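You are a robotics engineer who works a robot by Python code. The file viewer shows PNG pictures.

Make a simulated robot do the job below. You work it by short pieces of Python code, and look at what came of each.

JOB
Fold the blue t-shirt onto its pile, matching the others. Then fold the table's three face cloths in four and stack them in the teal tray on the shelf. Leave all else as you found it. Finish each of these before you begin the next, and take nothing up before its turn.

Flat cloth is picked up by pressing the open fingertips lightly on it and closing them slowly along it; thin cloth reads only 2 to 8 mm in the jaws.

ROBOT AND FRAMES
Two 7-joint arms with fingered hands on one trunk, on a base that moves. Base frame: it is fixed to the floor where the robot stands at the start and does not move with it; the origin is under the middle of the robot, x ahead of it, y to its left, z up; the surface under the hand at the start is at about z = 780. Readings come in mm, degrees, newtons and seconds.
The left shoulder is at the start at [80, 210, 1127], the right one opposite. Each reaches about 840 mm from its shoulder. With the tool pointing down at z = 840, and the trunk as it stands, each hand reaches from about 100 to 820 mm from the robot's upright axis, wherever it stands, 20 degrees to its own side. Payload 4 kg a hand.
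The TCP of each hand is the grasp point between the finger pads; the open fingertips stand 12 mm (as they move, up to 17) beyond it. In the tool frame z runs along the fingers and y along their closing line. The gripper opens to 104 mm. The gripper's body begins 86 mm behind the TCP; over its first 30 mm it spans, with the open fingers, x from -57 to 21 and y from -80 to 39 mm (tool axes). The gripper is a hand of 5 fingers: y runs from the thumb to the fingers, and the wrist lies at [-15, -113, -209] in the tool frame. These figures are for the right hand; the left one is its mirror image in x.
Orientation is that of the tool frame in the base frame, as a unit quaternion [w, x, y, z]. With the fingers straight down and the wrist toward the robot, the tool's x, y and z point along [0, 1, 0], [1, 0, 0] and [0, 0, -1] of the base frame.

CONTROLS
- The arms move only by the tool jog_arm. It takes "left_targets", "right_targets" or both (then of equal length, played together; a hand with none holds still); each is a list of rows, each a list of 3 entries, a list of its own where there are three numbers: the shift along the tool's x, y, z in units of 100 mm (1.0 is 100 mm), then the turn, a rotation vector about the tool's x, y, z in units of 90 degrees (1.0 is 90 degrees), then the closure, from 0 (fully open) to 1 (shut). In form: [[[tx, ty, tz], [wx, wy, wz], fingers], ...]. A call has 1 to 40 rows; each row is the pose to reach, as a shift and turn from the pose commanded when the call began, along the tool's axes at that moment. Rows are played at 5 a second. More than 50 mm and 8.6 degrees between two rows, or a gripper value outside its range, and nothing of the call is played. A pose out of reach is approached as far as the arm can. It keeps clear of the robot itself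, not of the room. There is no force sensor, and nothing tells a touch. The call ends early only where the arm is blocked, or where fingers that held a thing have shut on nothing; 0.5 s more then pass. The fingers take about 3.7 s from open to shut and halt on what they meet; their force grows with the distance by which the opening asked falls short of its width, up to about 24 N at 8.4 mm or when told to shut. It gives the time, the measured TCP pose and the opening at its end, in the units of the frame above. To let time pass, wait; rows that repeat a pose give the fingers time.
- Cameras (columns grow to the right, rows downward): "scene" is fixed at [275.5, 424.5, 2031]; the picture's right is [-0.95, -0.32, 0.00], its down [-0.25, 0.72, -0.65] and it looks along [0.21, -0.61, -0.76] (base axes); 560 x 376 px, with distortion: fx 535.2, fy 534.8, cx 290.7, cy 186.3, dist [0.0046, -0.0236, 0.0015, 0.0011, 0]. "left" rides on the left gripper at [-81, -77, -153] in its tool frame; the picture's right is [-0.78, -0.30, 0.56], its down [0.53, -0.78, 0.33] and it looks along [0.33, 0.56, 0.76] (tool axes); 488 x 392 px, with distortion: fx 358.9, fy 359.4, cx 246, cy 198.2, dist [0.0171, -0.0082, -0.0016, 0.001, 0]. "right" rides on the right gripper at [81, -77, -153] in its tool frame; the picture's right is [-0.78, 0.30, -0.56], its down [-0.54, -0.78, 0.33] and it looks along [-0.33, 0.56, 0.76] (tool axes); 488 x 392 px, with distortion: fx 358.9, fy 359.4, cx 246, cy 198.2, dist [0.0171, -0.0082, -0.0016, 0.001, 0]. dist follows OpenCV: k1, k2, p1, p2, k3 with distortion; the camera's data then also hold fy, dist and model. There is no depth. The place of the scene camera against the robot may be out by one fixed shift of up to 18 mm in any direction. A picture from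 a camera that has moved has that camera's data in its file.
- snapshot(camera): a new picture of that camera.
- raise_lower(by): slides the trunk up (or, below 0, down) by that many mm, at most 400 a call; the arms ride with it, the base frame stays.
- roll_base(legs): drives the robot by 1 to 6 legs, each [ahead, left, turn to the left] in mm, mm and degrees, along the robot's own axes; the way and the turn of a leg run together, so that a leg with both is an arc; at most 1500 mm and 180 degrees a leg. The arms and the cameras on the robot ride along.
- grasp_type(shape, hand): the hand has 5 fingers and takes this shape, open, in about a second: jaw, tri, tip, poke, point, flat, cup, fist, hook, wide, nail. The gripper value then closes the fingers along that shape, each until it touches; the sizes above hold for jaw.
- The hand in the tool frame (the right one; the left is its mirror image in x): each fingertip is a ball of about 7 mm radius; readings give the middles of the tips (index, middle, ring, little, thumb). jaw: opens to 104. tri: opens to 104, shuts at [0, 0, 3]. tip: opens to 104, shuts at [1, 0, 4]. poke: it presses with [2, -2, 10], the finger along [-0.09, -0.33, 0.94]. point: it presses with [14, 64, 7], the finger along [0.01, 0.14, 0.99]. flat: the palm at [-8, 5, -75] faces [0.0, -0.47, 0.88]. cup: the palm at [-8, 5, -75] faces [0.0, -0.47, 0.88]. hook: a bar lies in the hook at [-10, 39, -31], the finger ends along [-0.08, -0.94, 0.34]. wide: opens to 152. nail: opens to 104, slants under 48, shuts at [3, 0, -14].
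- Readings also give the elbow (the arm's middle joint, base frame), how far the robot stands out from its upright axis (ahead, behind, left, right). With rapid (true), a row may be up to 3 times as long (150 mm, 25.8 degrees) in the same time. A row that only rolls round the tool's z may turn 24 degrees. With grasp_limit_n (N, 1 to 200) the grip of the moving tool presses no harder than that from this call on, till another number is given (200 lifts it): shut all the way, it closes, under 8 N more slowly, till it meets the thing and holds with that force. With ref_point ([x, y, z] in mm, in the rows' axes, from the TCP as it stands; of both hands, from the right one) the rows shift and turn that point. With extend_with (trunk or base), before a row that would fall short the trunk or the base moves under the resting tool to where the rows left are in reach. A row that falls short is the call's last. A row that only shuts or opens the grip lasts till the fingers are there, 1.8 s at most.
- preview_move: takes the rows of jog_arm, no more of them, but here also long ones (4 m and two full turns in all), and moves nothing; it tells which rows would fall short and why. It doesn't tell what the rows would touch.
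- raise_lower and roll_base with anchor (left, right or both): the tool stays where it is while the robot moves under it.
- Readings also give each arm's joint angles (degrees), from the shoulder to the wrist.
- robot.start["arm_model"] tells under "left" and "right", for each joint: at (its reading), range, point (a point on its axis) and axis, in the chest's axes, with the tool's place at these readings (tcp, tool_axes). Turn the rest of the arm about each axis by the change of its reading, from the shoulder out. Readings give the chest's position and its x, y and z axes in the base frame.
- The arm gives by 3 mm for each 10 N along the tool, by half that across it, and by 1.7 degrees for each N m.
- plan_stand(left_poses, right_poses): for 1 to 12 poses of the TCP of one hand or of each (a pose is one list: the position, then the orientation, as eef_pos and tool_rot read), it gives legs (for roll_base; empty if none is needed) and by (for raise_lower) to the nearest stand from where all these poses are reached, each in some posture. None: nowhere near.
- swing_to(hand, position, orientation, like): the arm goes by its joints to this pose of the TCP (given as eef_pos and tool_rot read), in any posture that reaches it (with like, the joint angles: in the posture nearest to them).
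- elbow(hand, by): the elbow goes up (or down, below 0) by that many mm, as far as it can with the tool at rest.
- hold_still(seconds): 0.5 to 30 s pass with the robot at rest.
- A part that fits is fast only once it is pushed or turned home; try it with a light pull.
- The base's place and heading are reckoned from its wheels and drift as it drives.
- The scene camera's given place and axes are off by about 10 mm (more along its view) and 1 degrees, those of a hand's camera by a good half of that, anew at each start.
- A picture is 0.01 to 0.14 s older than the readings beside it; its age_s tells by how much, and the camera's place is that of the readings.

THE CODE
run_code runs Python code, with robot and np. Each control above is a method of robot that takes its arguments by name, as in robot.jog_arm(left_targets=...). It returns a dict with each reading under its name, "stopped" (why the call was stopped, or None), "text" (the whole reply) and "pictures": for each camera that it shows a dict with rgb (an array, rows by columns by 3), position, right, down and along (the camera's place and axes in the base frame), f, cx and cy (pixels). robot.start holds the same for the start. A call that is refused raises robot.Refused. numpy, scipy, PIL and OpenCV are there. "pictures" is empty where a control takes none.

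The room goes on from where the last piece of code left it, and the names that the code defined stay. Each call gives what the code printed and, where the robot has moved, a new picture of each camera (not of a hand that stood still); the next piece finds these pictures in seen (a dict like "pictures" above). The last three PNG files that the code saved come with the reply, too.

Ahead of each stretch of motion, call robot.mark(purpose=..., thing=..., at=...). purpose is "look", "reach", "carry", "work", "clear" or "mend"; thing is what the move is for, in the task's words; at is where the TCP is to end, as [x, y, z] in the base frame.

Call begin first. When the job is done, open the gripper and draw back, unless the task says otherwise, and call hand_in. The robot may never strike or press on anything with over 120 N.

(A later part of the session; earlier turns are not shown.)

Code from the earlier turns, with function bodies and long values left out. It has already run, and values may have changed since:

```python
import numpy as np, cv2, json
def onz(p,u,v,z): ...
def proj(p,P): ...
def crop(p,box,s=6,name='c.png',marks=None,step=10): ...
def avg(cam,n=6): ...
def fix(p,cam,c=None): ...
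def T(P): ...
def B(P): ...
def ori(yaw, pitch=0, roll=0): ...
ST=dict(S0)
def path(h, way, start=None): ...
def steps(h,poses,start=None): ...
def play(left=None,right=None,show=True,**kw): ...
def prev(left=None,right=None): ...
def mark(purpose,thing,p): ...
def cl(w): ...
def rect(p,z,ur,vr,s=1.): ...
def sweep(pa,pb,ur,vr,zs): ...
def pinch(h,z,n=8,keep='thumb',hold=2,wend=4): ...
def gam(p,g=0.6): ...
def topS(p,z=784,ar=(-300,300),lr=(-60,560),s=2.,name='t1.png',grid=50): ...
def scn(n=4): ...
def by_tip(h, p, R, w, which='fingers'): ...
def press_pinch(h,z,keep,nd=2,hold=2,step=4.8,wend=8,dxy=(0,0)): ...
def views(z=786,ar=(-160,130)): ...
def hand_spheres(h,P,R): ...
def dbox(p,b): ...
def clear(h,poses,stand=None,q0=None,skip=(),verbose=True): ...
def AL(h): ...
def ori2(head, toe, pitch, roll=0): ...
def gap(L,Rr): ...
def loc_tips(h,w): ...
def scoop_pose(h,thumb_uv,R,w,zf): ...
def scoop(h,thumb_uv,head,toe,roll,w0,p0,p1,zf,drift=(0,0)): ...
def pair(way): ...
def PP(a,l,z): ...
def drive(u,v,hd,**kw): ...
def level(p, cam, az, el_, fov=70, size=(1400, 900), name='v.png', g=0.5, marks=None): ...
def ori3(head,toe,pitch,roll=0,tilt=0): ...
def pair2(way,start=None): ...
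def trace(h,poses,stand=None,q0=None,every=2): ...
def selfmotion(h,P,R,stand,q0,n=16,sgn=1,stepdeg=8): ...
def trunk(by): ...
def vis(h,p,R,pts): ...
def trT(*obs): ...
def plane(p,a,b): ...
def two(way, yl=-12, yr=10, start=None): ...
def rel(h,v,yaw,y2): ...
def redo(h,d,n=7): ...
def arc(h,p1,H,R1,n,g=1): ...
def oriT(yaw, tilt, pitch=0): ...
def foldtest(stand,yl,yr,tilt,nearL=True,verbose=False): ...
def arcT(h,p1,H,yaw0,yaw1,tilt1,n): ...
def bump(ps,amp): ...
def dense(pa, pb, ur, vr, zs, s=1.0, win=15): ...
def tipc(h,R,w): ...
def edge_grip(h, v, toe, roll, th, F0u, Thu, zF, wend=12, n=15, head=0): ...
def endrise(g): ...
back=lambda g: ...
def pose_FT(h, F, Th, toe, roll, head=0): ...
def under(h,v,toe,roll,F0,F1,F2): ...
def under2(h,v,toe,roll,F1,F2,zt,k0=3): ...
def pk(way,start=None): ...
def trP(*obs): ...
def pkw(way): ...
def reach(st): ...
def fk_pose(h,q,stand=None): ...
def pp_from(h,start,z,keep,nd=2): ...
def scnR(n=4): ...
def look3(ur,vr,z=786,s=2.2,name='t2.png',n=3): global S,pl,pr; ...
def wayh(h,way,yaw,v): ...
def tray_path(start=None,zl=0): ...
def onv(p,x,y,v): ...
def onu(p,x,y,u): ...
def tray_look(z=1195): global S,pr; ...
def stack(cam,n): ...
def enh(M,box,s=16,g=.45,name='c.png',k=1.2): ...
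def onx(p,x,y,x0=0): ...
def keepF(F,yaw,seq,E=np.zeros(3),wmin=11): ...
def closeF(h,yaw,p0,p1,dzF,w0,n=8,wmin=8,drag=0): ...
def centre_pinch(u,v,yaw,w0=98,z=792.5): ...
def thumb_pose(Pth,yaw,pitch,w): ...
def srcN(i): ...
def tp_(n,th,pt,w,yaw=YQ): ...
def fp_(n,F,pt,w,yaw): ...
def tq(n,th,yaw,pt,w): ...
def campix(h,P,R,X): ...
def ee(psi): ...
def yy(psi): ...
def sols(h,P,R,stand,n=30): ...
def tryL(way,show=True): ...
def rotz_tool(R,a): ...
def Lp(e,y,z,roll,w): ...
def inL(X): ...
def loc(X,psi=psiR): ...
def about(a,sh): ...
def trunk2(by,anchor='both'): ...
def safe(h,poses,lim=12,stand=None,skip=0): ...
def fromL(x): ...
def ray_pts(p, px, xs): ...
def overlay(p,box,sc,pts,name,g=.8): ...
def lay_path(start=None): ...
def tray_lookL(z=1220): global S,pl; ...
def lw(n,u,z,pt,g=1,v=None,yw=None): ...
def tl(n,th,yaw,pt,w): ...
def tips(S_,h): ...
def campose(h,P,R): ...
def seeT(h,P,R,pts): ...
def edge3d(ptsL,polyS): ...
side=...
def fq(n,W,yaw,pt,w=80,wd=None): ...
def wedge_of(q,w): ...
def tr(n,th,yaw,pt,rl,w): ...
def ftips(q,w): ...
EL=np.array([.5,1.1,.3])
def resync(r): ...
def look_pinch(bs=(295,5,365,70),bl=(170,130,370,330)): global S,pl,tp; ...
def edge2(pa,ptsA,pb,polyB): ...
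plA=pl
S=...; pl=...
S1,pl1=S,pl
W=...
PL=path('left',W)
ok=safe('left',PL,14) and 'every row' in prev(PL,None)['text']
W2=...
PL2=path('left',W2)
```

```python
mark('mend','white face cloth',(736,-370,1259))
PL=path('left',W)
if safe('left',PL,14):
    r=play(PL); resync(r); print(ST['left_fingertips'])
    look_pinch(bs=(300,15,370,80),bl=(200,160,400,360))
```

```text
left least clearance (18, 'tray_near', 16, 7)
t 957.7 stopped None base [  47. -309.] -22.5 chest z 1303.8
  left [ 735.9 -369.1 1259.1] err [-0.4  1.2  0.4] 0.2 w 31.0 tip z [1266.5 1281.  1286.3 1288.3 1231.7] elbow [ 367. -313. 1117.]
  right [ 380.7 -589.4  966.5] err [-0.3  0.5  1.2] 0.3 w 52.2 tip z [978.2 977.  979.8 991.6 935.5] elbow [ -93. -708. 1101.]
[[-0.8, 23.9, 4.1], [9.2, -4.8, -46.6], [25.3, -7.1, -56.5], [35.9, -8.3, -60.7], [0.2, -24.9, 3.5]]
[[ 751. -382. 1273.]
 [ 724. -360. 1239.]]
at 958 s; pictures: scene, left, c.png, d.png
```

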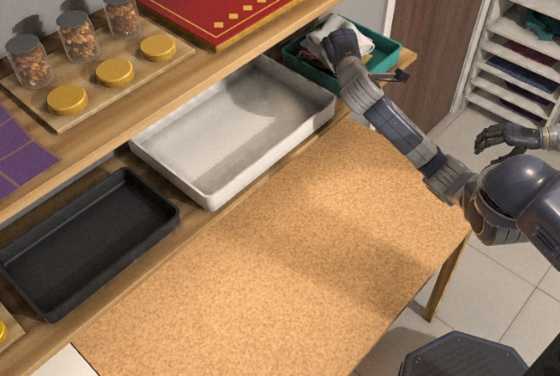

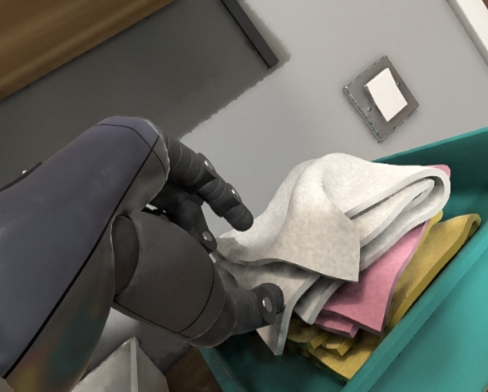

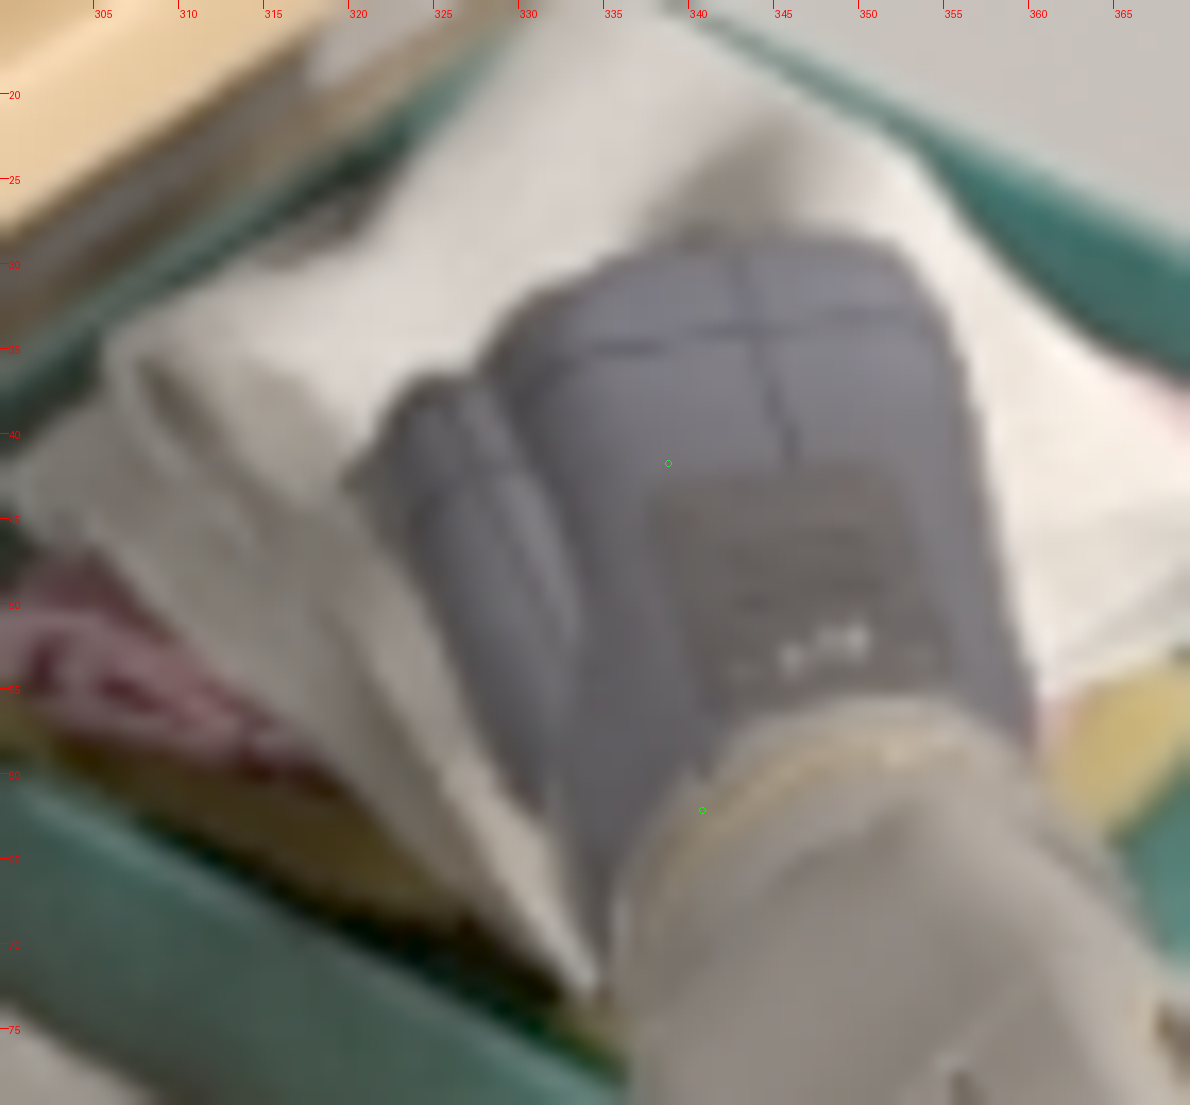

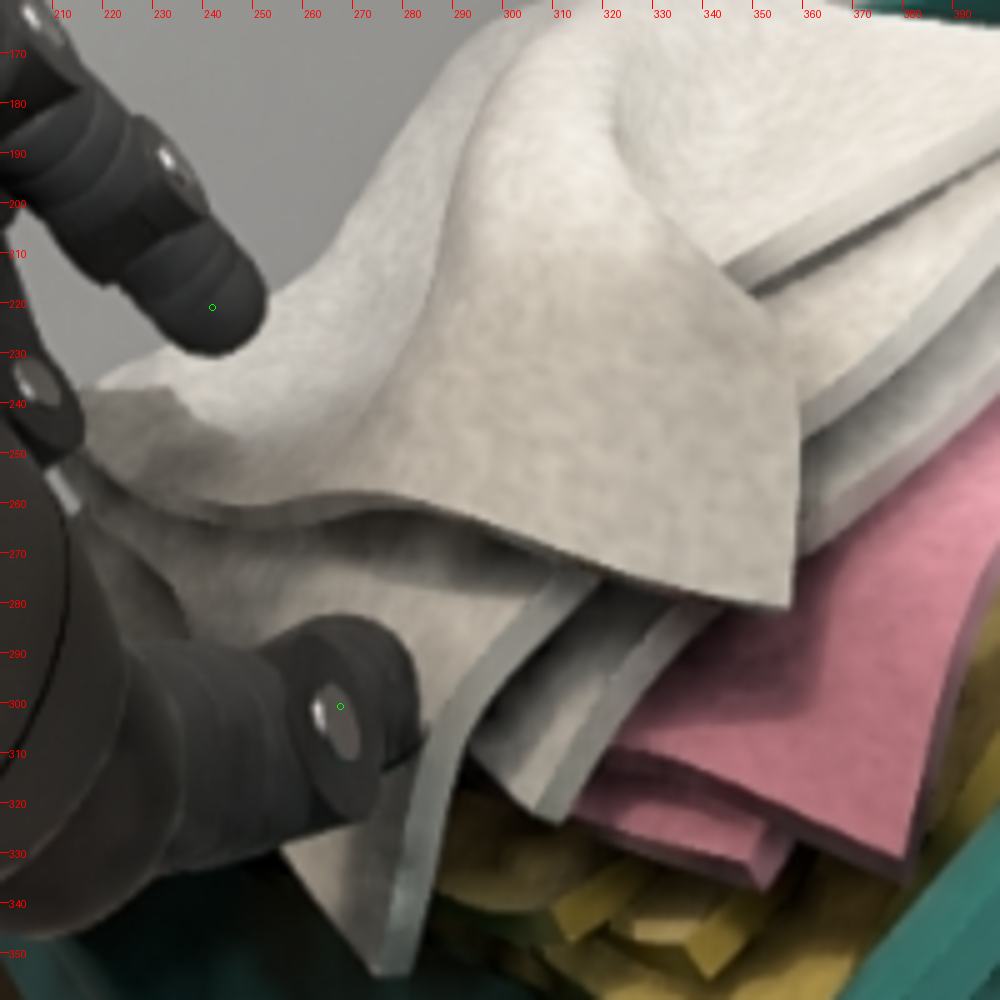

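```python
print('P1',trT((pl,357.5,281),(pl1,337,285.5),(plA,321,314.5)))
print('left edge S'); edge2(pl,[(232,259),(245,263),(258,261),(272,259),(285,262),(300,267),(320,274),(340,279)],S1,[(307,35),(311,40),(316,45),(323,47),(331,50),(340,53),(346,57),(350,61),(353.5,63)])
print('left edge L'); edge2(pl,[(245,263),(258,261),(272,259),(285,262),(300,267),(320,274),(340,279)],plA,[(287,140),(290,190),(291,230),(291.5,255),(296,278),(307,299),(321,314.5)])
print('ply2 near top'); edge2(pl,[(275,352),(281,325),(287,303),(297,288),(311,275)],plA,[(247,286),(252,285),(265,280),(280,278),(296,278.5),(360,290)])
print('ply2 near top S'); edge2(pl,[(275,352),(281,325),(287,303),(297,288),(311,275)],S1,[(334,73),(338,67),(342,63),(348,59.5),(357,55),(364,51),(371,45.5)])
```

```text
P1 (array([ 708. , -398.1, 1220.2]), array([0.3, 0.3, 0.5]))
left edge S
(232, 259) (array([ 831.3, -377.3, 1241.2]), array([0., 0.]))
(245, 263) (array([ 827.8, -382.8, 1232.6]), array([0., 0.]))
(258, 261) (array([ 840.7, -395.2, 1222.6]), array([0., 0.]))
(272, 259) (array([ 856.7, -410.2, 1210.5]), array([0., 0.]))
(285, 262) (array([ 778. , -395.1, 1228. ]), array([0., 0.]))
(300, 267) (array([ 730. , -386. , 1237.3]), array([0., 0.]))
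(320, 274) (array([ 723.4, -390.4, 1229.5]), array([0., 0.]))
(340, 279) (array([ 716.1, -394.8, 1223.2]), array([0., 0.]))
left edge L
(245, 263) (array([ 786.6, -374.9, 1243.9]), array([0., 0.]))
(258, 261) (array([ 763.6, -377.5, 1245.7]), array([0., 0.]))
(272, 259) (array([ 742.3, -379.7, 1247.3]), array([0., 0.]))
(285, 262) (array([ 730.3, -381. , 1245.1]), array([0.1, 0.1]))
(300, 267) (array([ 721.4, -383.3, 1240.8]), array([0., 0.]))
(320, 274) (array([ 715.1, -387.3, 1233.4]), array([0., 0.]))
(340, 279) (array([ 710.7, -392.5, 1226.1]), array([0.1, 0.1]))
ply2 near top
(275, 352) (array([ 730. , -347.4, 1213.8]), array([0.2, 0.2]))
(281, 325) (array([ 725.8, -357.7, 1223.9]), array([0., 0.]))
(287, 303) (array([ 723.7, -366.8, 1230.9]), array([0., 0.]))
(297, 288) (array([ 723.6, -375.7, 1232.9]), array([0., 0.]))
(311, 275) (array([ 723.1, -385.8, 1232.9]), array([0.2, 0.2]))
ply2 near top S
(275, 352) (array([ 731.5, -347.4, 1213.1]), array([0., 0.]))
(281, 325) (array([ 731.3, -358.5, 1221.2]), array([0.1, 0.1]))
(287, 303) (array([ 727.4, -367.5, 1229.3]), array([0., 0.]))
(297, 288) (array([ 723.6, -375.8, 1232.9]), array([0., 0.]))
(311, 275) (array([ 722.5, -385.7, 1233. ]), array([0., 0.]))
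at 958 s; pictures: none, as the robot has not moved
```

```python
mark('mend','white face cloth',(750,-394,1259))
W=[tl(3,(735,-372,1240.5),-38,46,32),
   tl(3,(740,-381,1242.5),-38,45,27),
   tl(3,(743,-388,1247),-38,44,22)]
PL=path('left',W)
if safe('left',PL,14) and 'every row' in prev(PL,None)['text']:
    r=play(PL); resync(r); print(ST['left_fingertips'])
    look_pinch(bs=(300,15,370,80),bl=(200,160,400,360))
```

```text
left least clearance (18, 'tray_near', 0, 7)
every row is in reach
left fingertips at the last pose, as now bent (base frame): [[553.0, -670.0, 1275.0], [533.0, -617.0, 1292.0], [543.0, -602.0, 1296.0], [550.0, -593.0, 1299.0], [535.0, -639.0, 1241.0]]
t 959.6 stopped None base [  47. -309.] -22.5 chest z 1303.8
  left [ 751.1 -394.8 1260.9] err [-0.3  1.2 -0.1] 0.1 w 22.8 tip z [1262.9 1286.1 1289.5 1292.4 1240.3] elbow [ 372. -319. 1129.]
  right [ 380.8 -589.5  966.5] err [-0.2  0.4  1.2] 0.3 w 52.2 tip z [978.2 977.  979.8 991.6 935.5] elbow [ -93. -708. 1101.]
[[0.1, 16.3, 3.3], [9.5, -3.7, -48.4], [25.3, -7.1, -56.5], [37.2, -8.0, -61.4], [0.1, -17.5, 2.0]]
[[ 762. -403. 1270.]
 [ 742. -388. 1247.]]
at 960 s; pictures: scene, left, c.png, d.png
```

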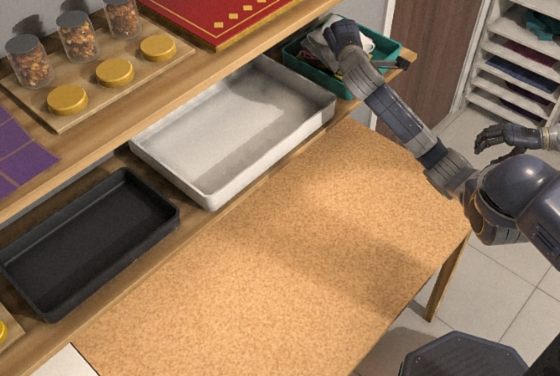

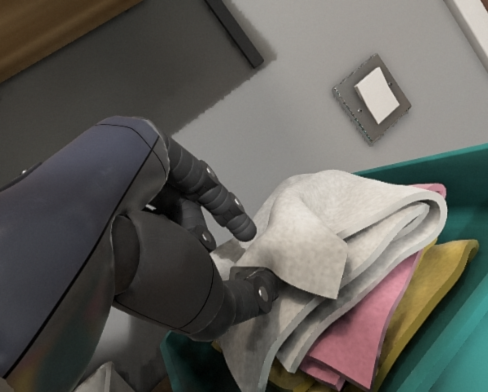

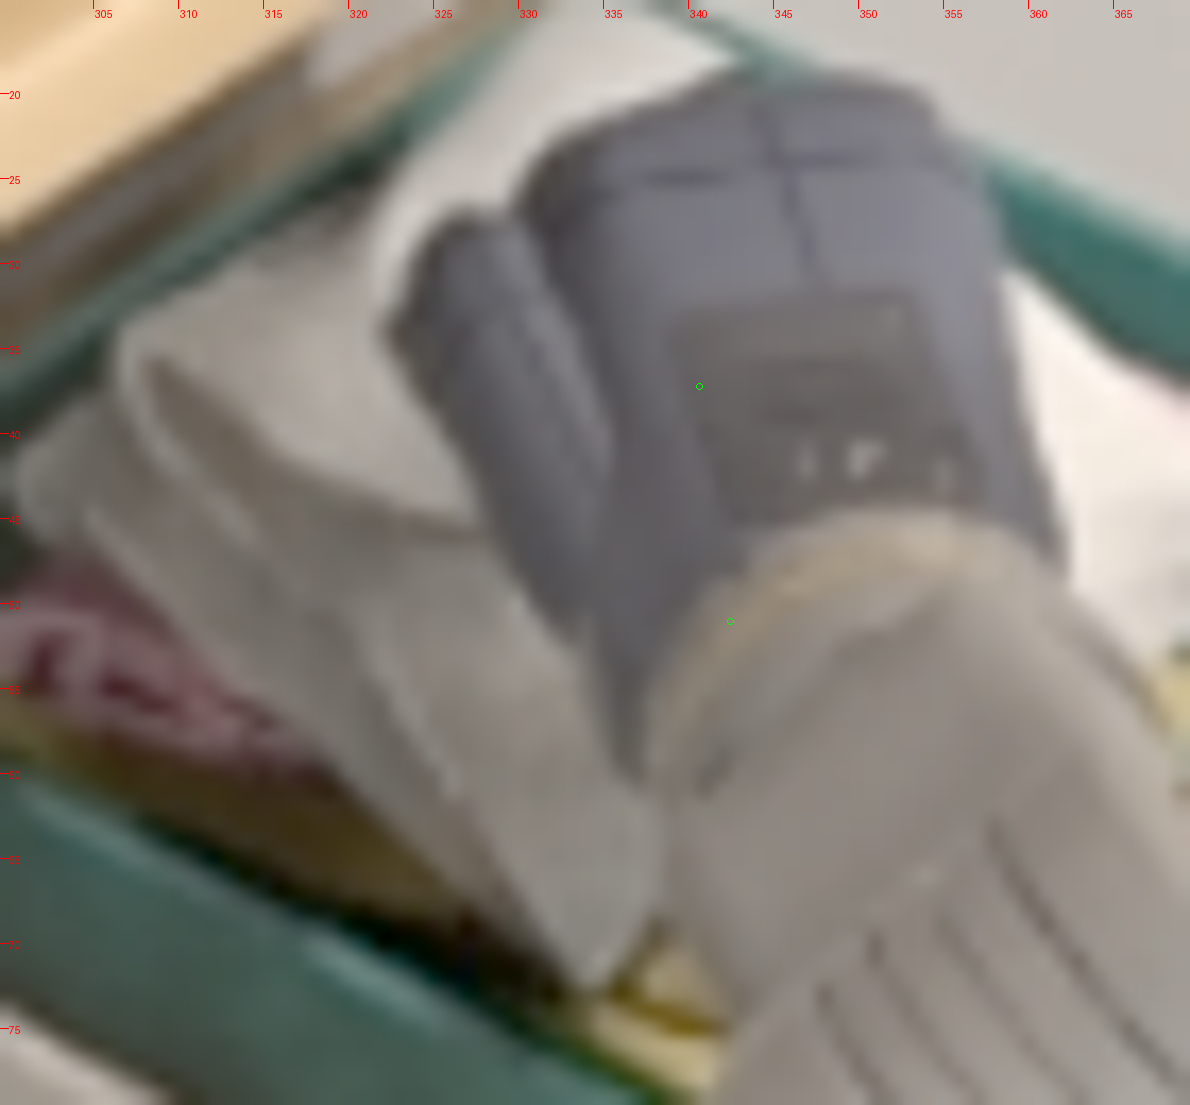

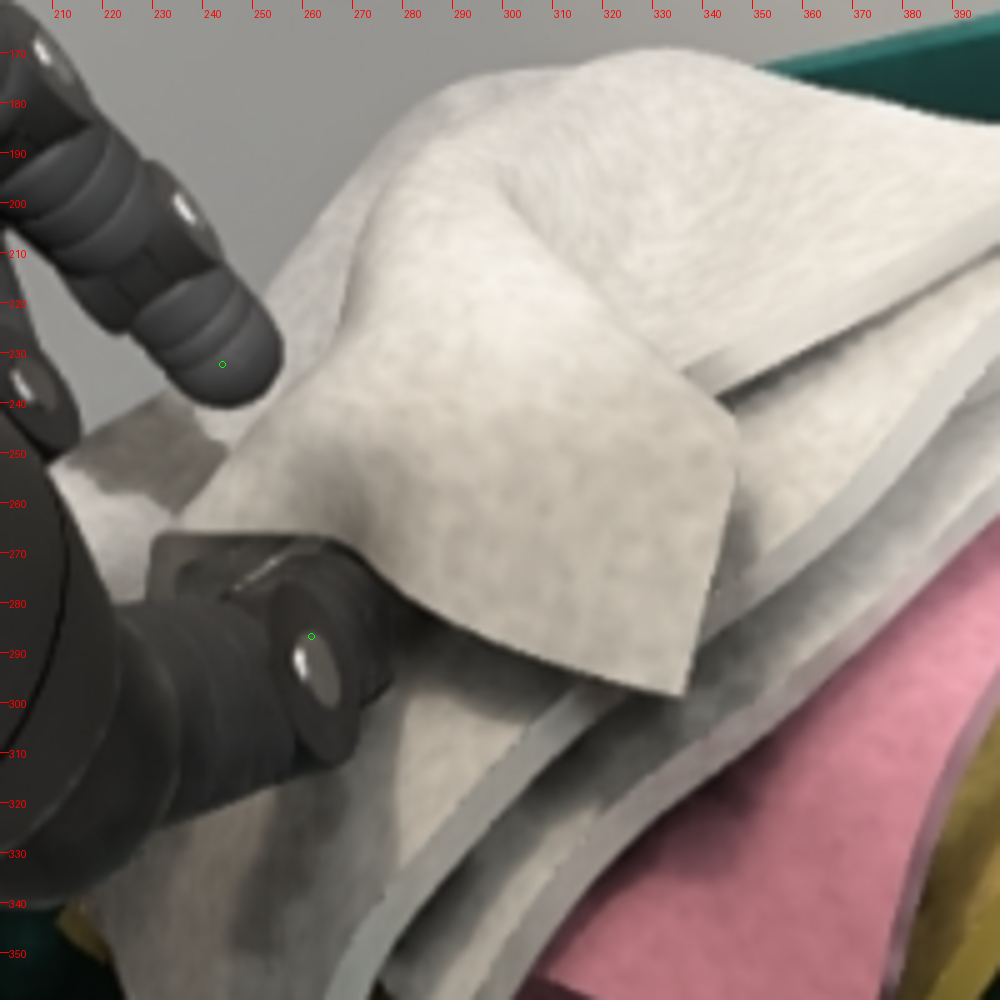

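```python
W=[tl(3,(743,-388,1247),-38,41,10),
   tl(3,(743.5,-388.5,1247),-38,40,2),
   tl(3,(743.5,-388.5,1247),-38,40,2)]
W=[W[0]]+[(q[0],q[1],q[2],1.0) for q in W[1:]]
PL=path('left',W)
if safe('left',PL,14) and 'every row' in prev(PL,None)['text']:
    r=play(PL,grasp_limit_n=5); resync(r); print(ST['left_fingertips'])
    look_pinch(bs=(300,15,370,80),bl=(200,160,400,360))
```

```text
left least clearance (24, 'tray_near', 4, 7)
every row is in reach
left fingertips at the last pose, as now bent (base frame): [[548.0, -662.0, 1262.0], [531.0, -613.0, 1288.0], [541.0, -599.0, 1292.0], [549.0, -589.0, 1296.0], [534.0, -637.0, 1240.0]]
t 961.6 stopped None base [  47. -309.] -22.5 chest z 1303.8
  left [ 746.3 -391.5 1253.9] err [-0.2  0.9  0.1] 0.4 w 11.8 tip z [1249.8 1289.9 1292.6 1295.5 1238.5] elbow [ 377. -319. 1133.]
  right [ 380.8 -589.5  966.5] err [-0.2  0.4  1.2] 0.3 w 52.2 tip z [978.2 977.  979.8 991.6 935.5] elbow [ -93. -708. 1101.]
[[-1.1, 6.8, 1.9], [8.0, -1.4, -57.6], [24.9, -4.8, -64.1], [36.4, -5.9, -68.9], [-0.9, -10.0, 2.5]]
[[ 751. -396. 1257.]
 [ 741. -389. 1246.]]
at 962 s; pictures: scene, left, c.png, d.png
```

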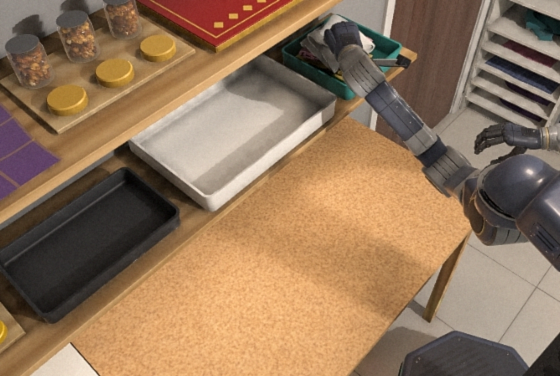

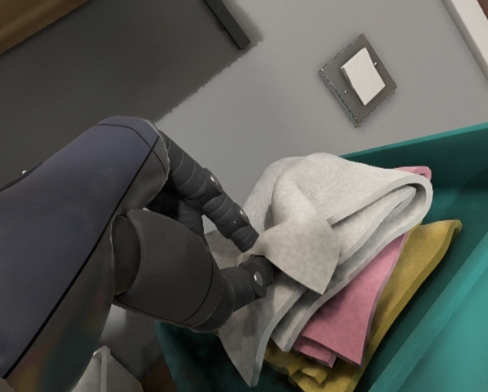

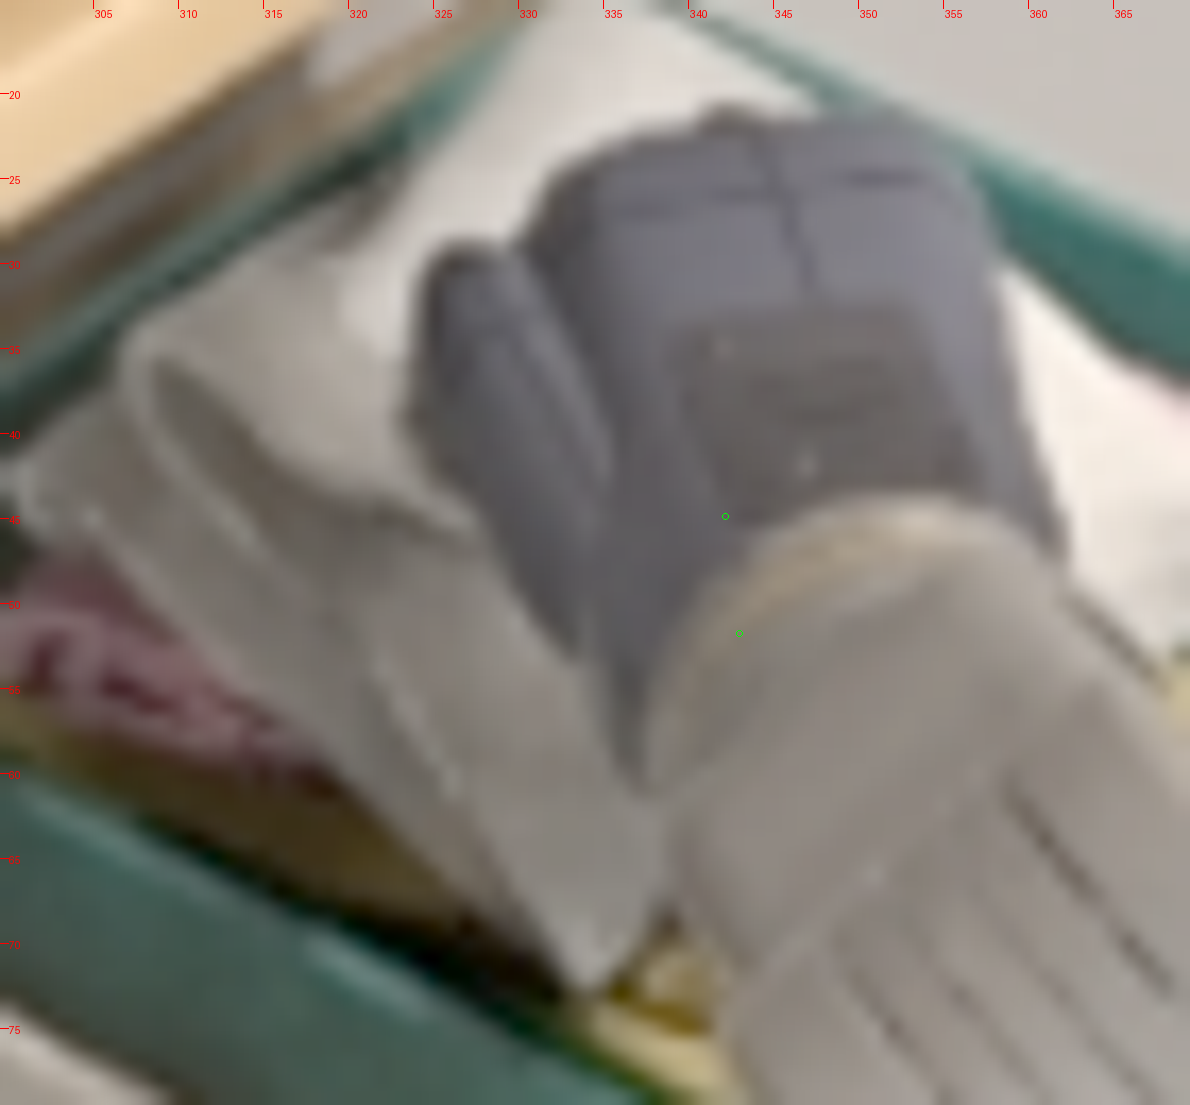

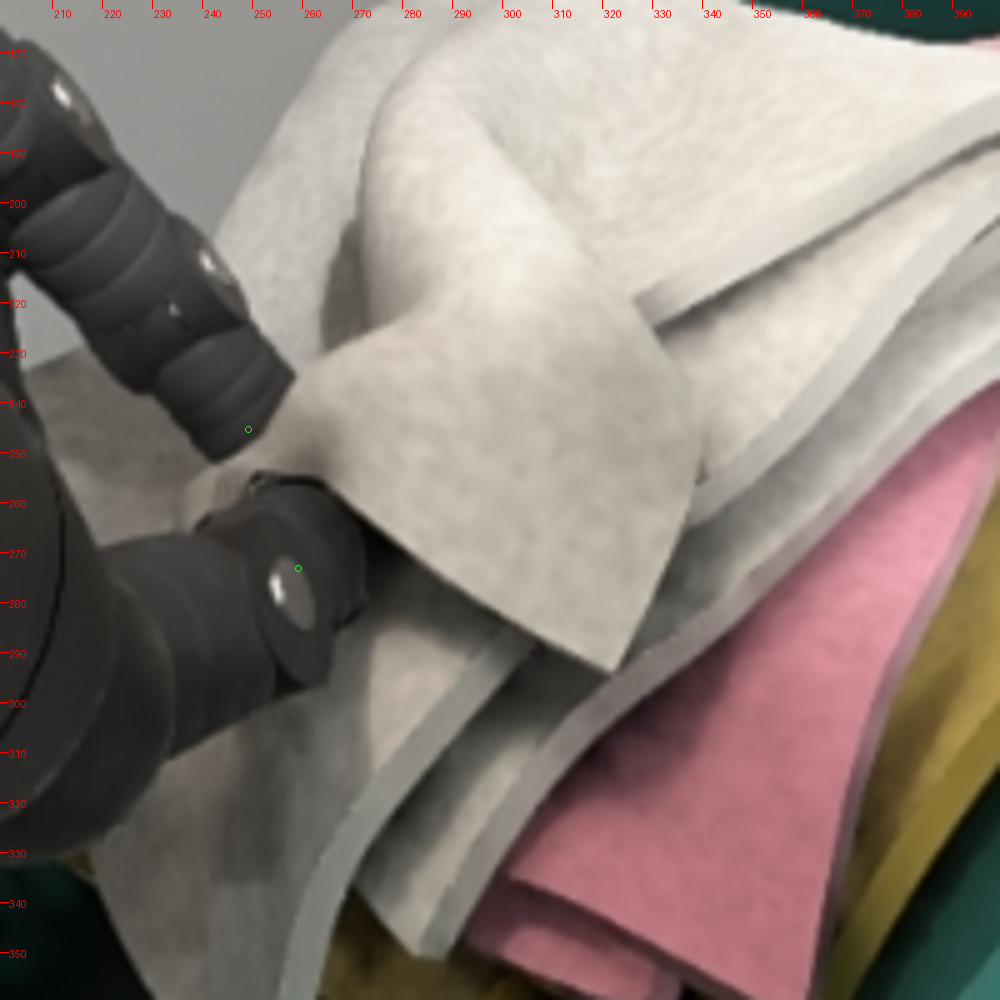

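```python
mark('mend','white face cloth',(768,-363,1253))
W=[(4,np.array([757,-379,1258])-EL,ori(-41,40),1.0),
   (5,np.array([768,-363,1254])-EL,ori(-45,40),1.0)]
PL=path('left',W)
if safe('left',PL,14) and 'every row' in prev(PL,None)['text']:
    r=play(PL); resync(r); print(ST['left_fingertips'])
    look_pinch(bs=(295,10,365,75),bl=(200,140,420,360))
```

```text
left least clearance (25, 'tray_near', 0, 7)
every row is in reach
left fingertips at the last pose, as now bent (base frame): [[572.0, -636.0, 1256.0], [563.0, -591.0, 1296.0], [576.0, -578.0, 1299.0], [585.0, -570.0, 1302.0], [567.0, -624.0, 1246.0]]
t 963.8 stopped None base [  47. -309.] -22.5 chest z 1303.9
  left [ 767.7 -362.6 1253.2] err [ 0.2  1.5 -0.5] 0.2 w 11.8 tip z [1249.1 1289.4 1292.1 1295.  1237.9] elbow [ 410. -298. 1152.]
  right [ 380.9 -589.3  966.5] err [-0.1  0.6  1.2] 0.3 w 52.2 tip z [978.2 977.  979.8 991.6 935.5] elbow [ -93. -708. 1101.]
[[-1.1, 6.8, 1.9], [8.0, -1.4, -57.6], [24.9, -4.8, -64.1], [36.4, -5.9, -68.9], [-0.9, -10.0, 2.5]]
[[ 771. -368. 1256.]
 [ 763. -359. 1245.]]
at 964 s; pictures: scene, left, c.png, d.png
```

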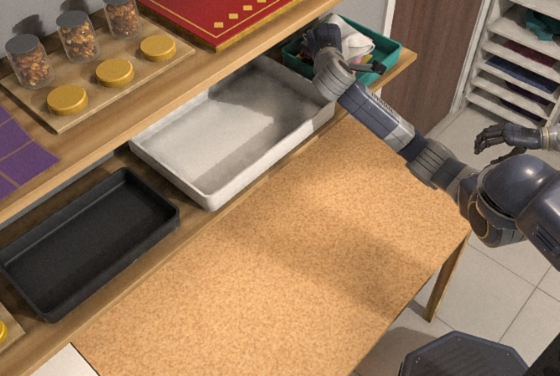

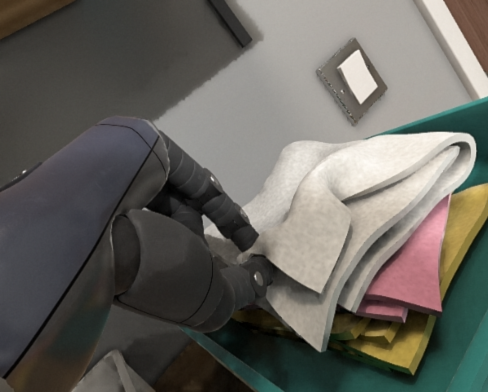

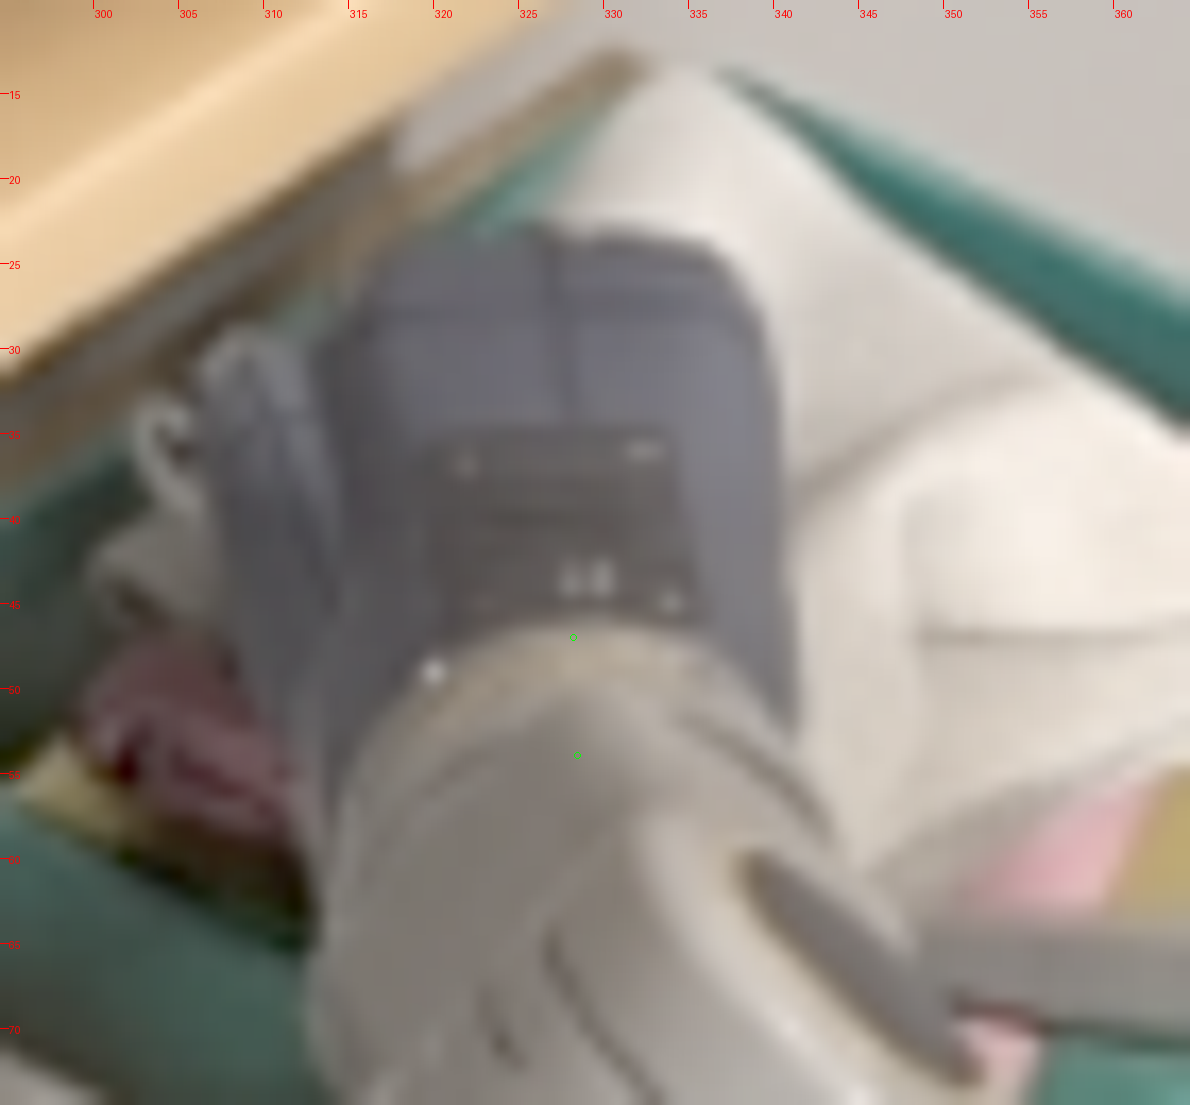

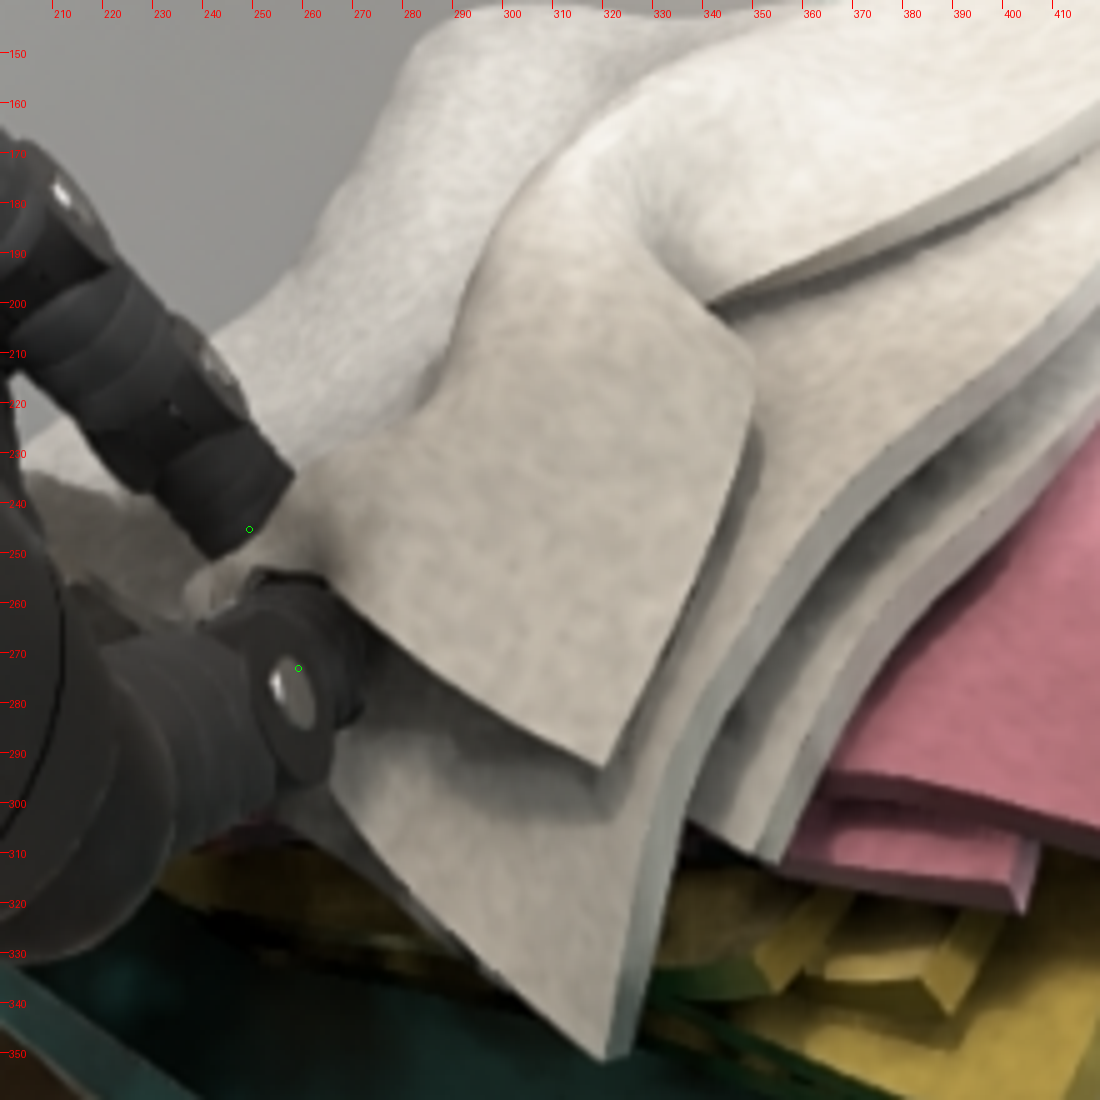

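```python
for px,z in [((320,292.5),1234),((320,292.5),1238),((321,351),1211),((354,312),1213),((473,140),1228),((350,218),1240),((342,200),1242)]:
    print(px,z,T(onz(pl,*px,z)).round(0))
print(np.ravel(proj(pl,B([713,-485,1225]))), np.ravel(proj(pl,B([701,-387,1199]))))
crop(pl,(220,110,488,392),4,'d.png',step=10)
side(S1,S,box=(290,5,380,85),sc=9)
```

```text
(320, 292.5) 1234 [ 725. -362. 1234.]
(320, 292.5) 1238 [ 719. -360. 1238.]
(321, 351) 1211 [ 732. -347. 1211.]
(354, 312) 1213 [ 726. -370. 1213.]
(473, 140) 1228 [ 707. -476. 1228.]
(350, 218) 1240 [ 734. -405. 1240.]
(342, 200) 1242 [ 749. -419. 1242.]
[470.06390106 138.08089309] [435.30202907 313.113187  ]
at 964 s; pictures: d.png, c.png
```

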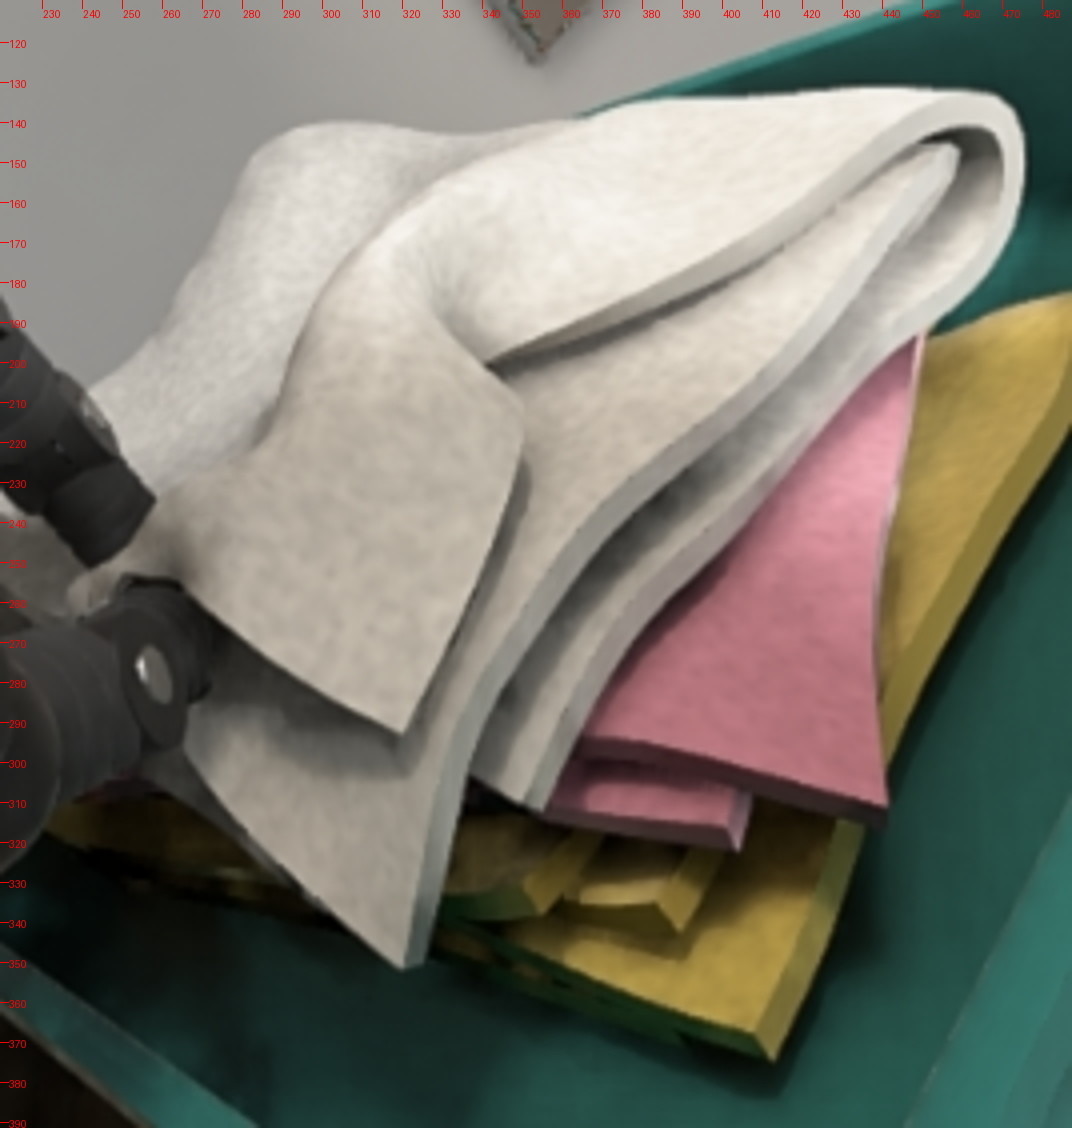

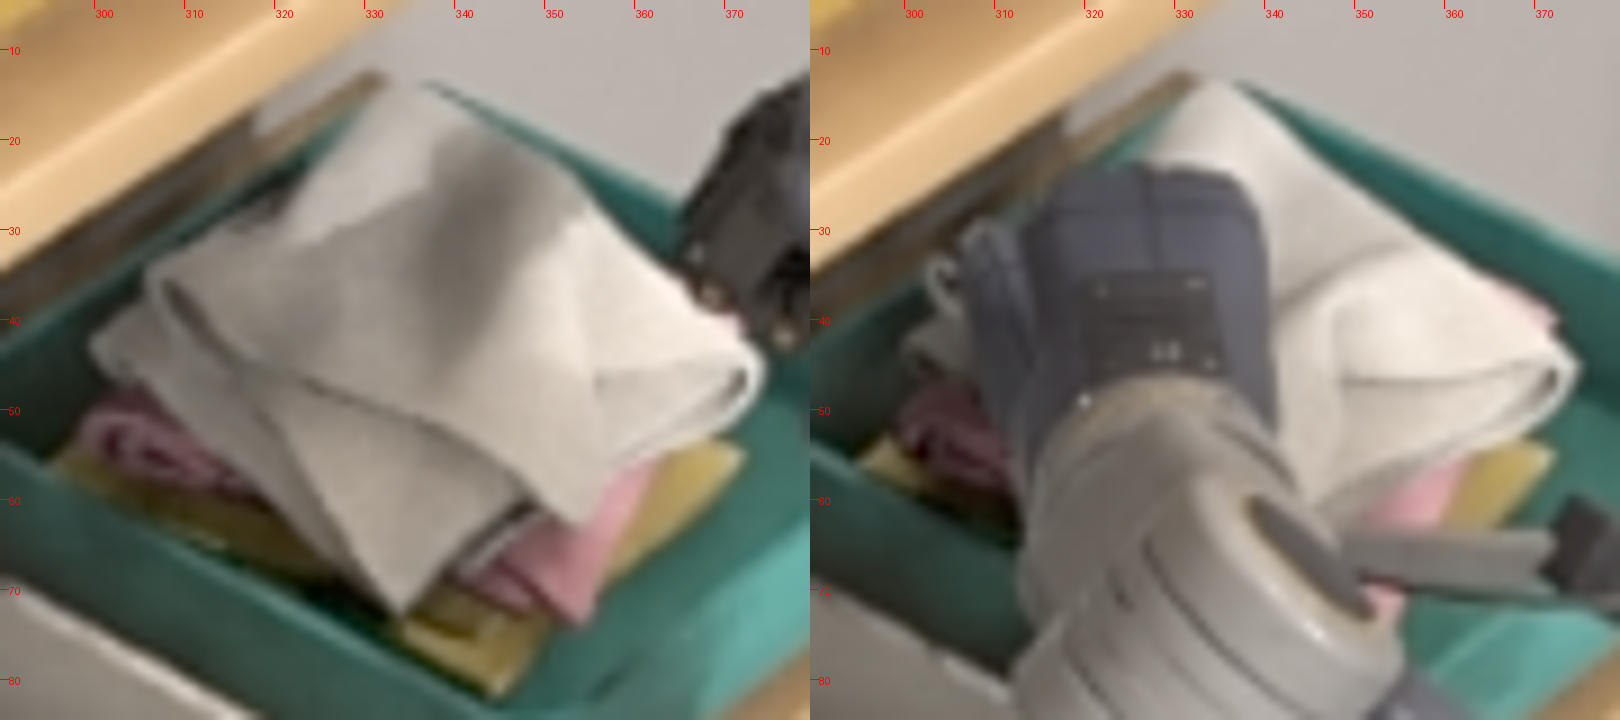

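```python
mark('mend','white face cloth',(770,-357,1250))
W=[(4,np.array([770,-357,1250])-EL,ori(-45,40),1.0)]
PL=path('left',W)
if safe('left',PL,14) and 'every row' in prev(PL,None)['text']:
    r=play(PL,show=False); resync(r)
    th=T(tips(ST,'left')[4]); print(th)
    mark('clear','white face cloth',(762,-346,1259))
    W=[tl(4,th+[0,0,0],-45,41,20),tl(4,th+[-10,14,-1],-45,42,30),tl(1,th+[-10,14,-1],-45,42,30)]
    PL=path('left',W)
    if safe('left',PL,14) and 'every row' in prev(PL,None)['text']:
        r=play(PL,grasp_limit_n=200); resync(r)
        look_pinch(bs=(295,10,365,75),bl=(200,140,420,360))
        crop(pl,(220,110,488,392),4,'d.png',step=10)
```

```text
left least clearance (38, 'tray_near', 2, 7)
every row is in reach
left fingertips at the last pose, as now bent (base frame): [[576.0, -631.0, 1253.0], [567.0, -586.0, 1292.0], [580.0, -573.0, 1295.0], [590.0, -565.0, 1298.0], [571.0, -619.0, 1242.0]]
[ 764.36232889 -352.95698611 1241.24443974]
left least clearance (39, 'tray_near', 0, 7)
every row is in reach
left fingertips at the last pose, as now bent (base frame): [[574.0, -622.0, 1260.0], [565.0, -576.0, 1297.0], [578.0, -563.0, 1300.0], [587.0, -554.0, 1304.0], [569.0, -610.0, 1248.0]]
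t 966.6 stopped None base [  47. -309.] -22.5 chest z 1303.9
  left [ 764.4 -349.2 1256.7] err [0.2 1.3 0.2] 0.3 w 29.4 tip z [1262.1 1282.4 1286.8 1289.9 1232.5] elbow [ 410. -293. 1148.]
  right [ 380.8 -589.2  966.5] err [-0.2  0.6  1.2] 0.3 w 52.2 tip z [978.2 977.  979.8 991.6 935.5] elbow [ -93. -708. 1101.]
[[ 777. -362. 1269.]
 [ 753. -339. 1240.]]
at 967 s; pictures: scene, left, c.png, d.png
```

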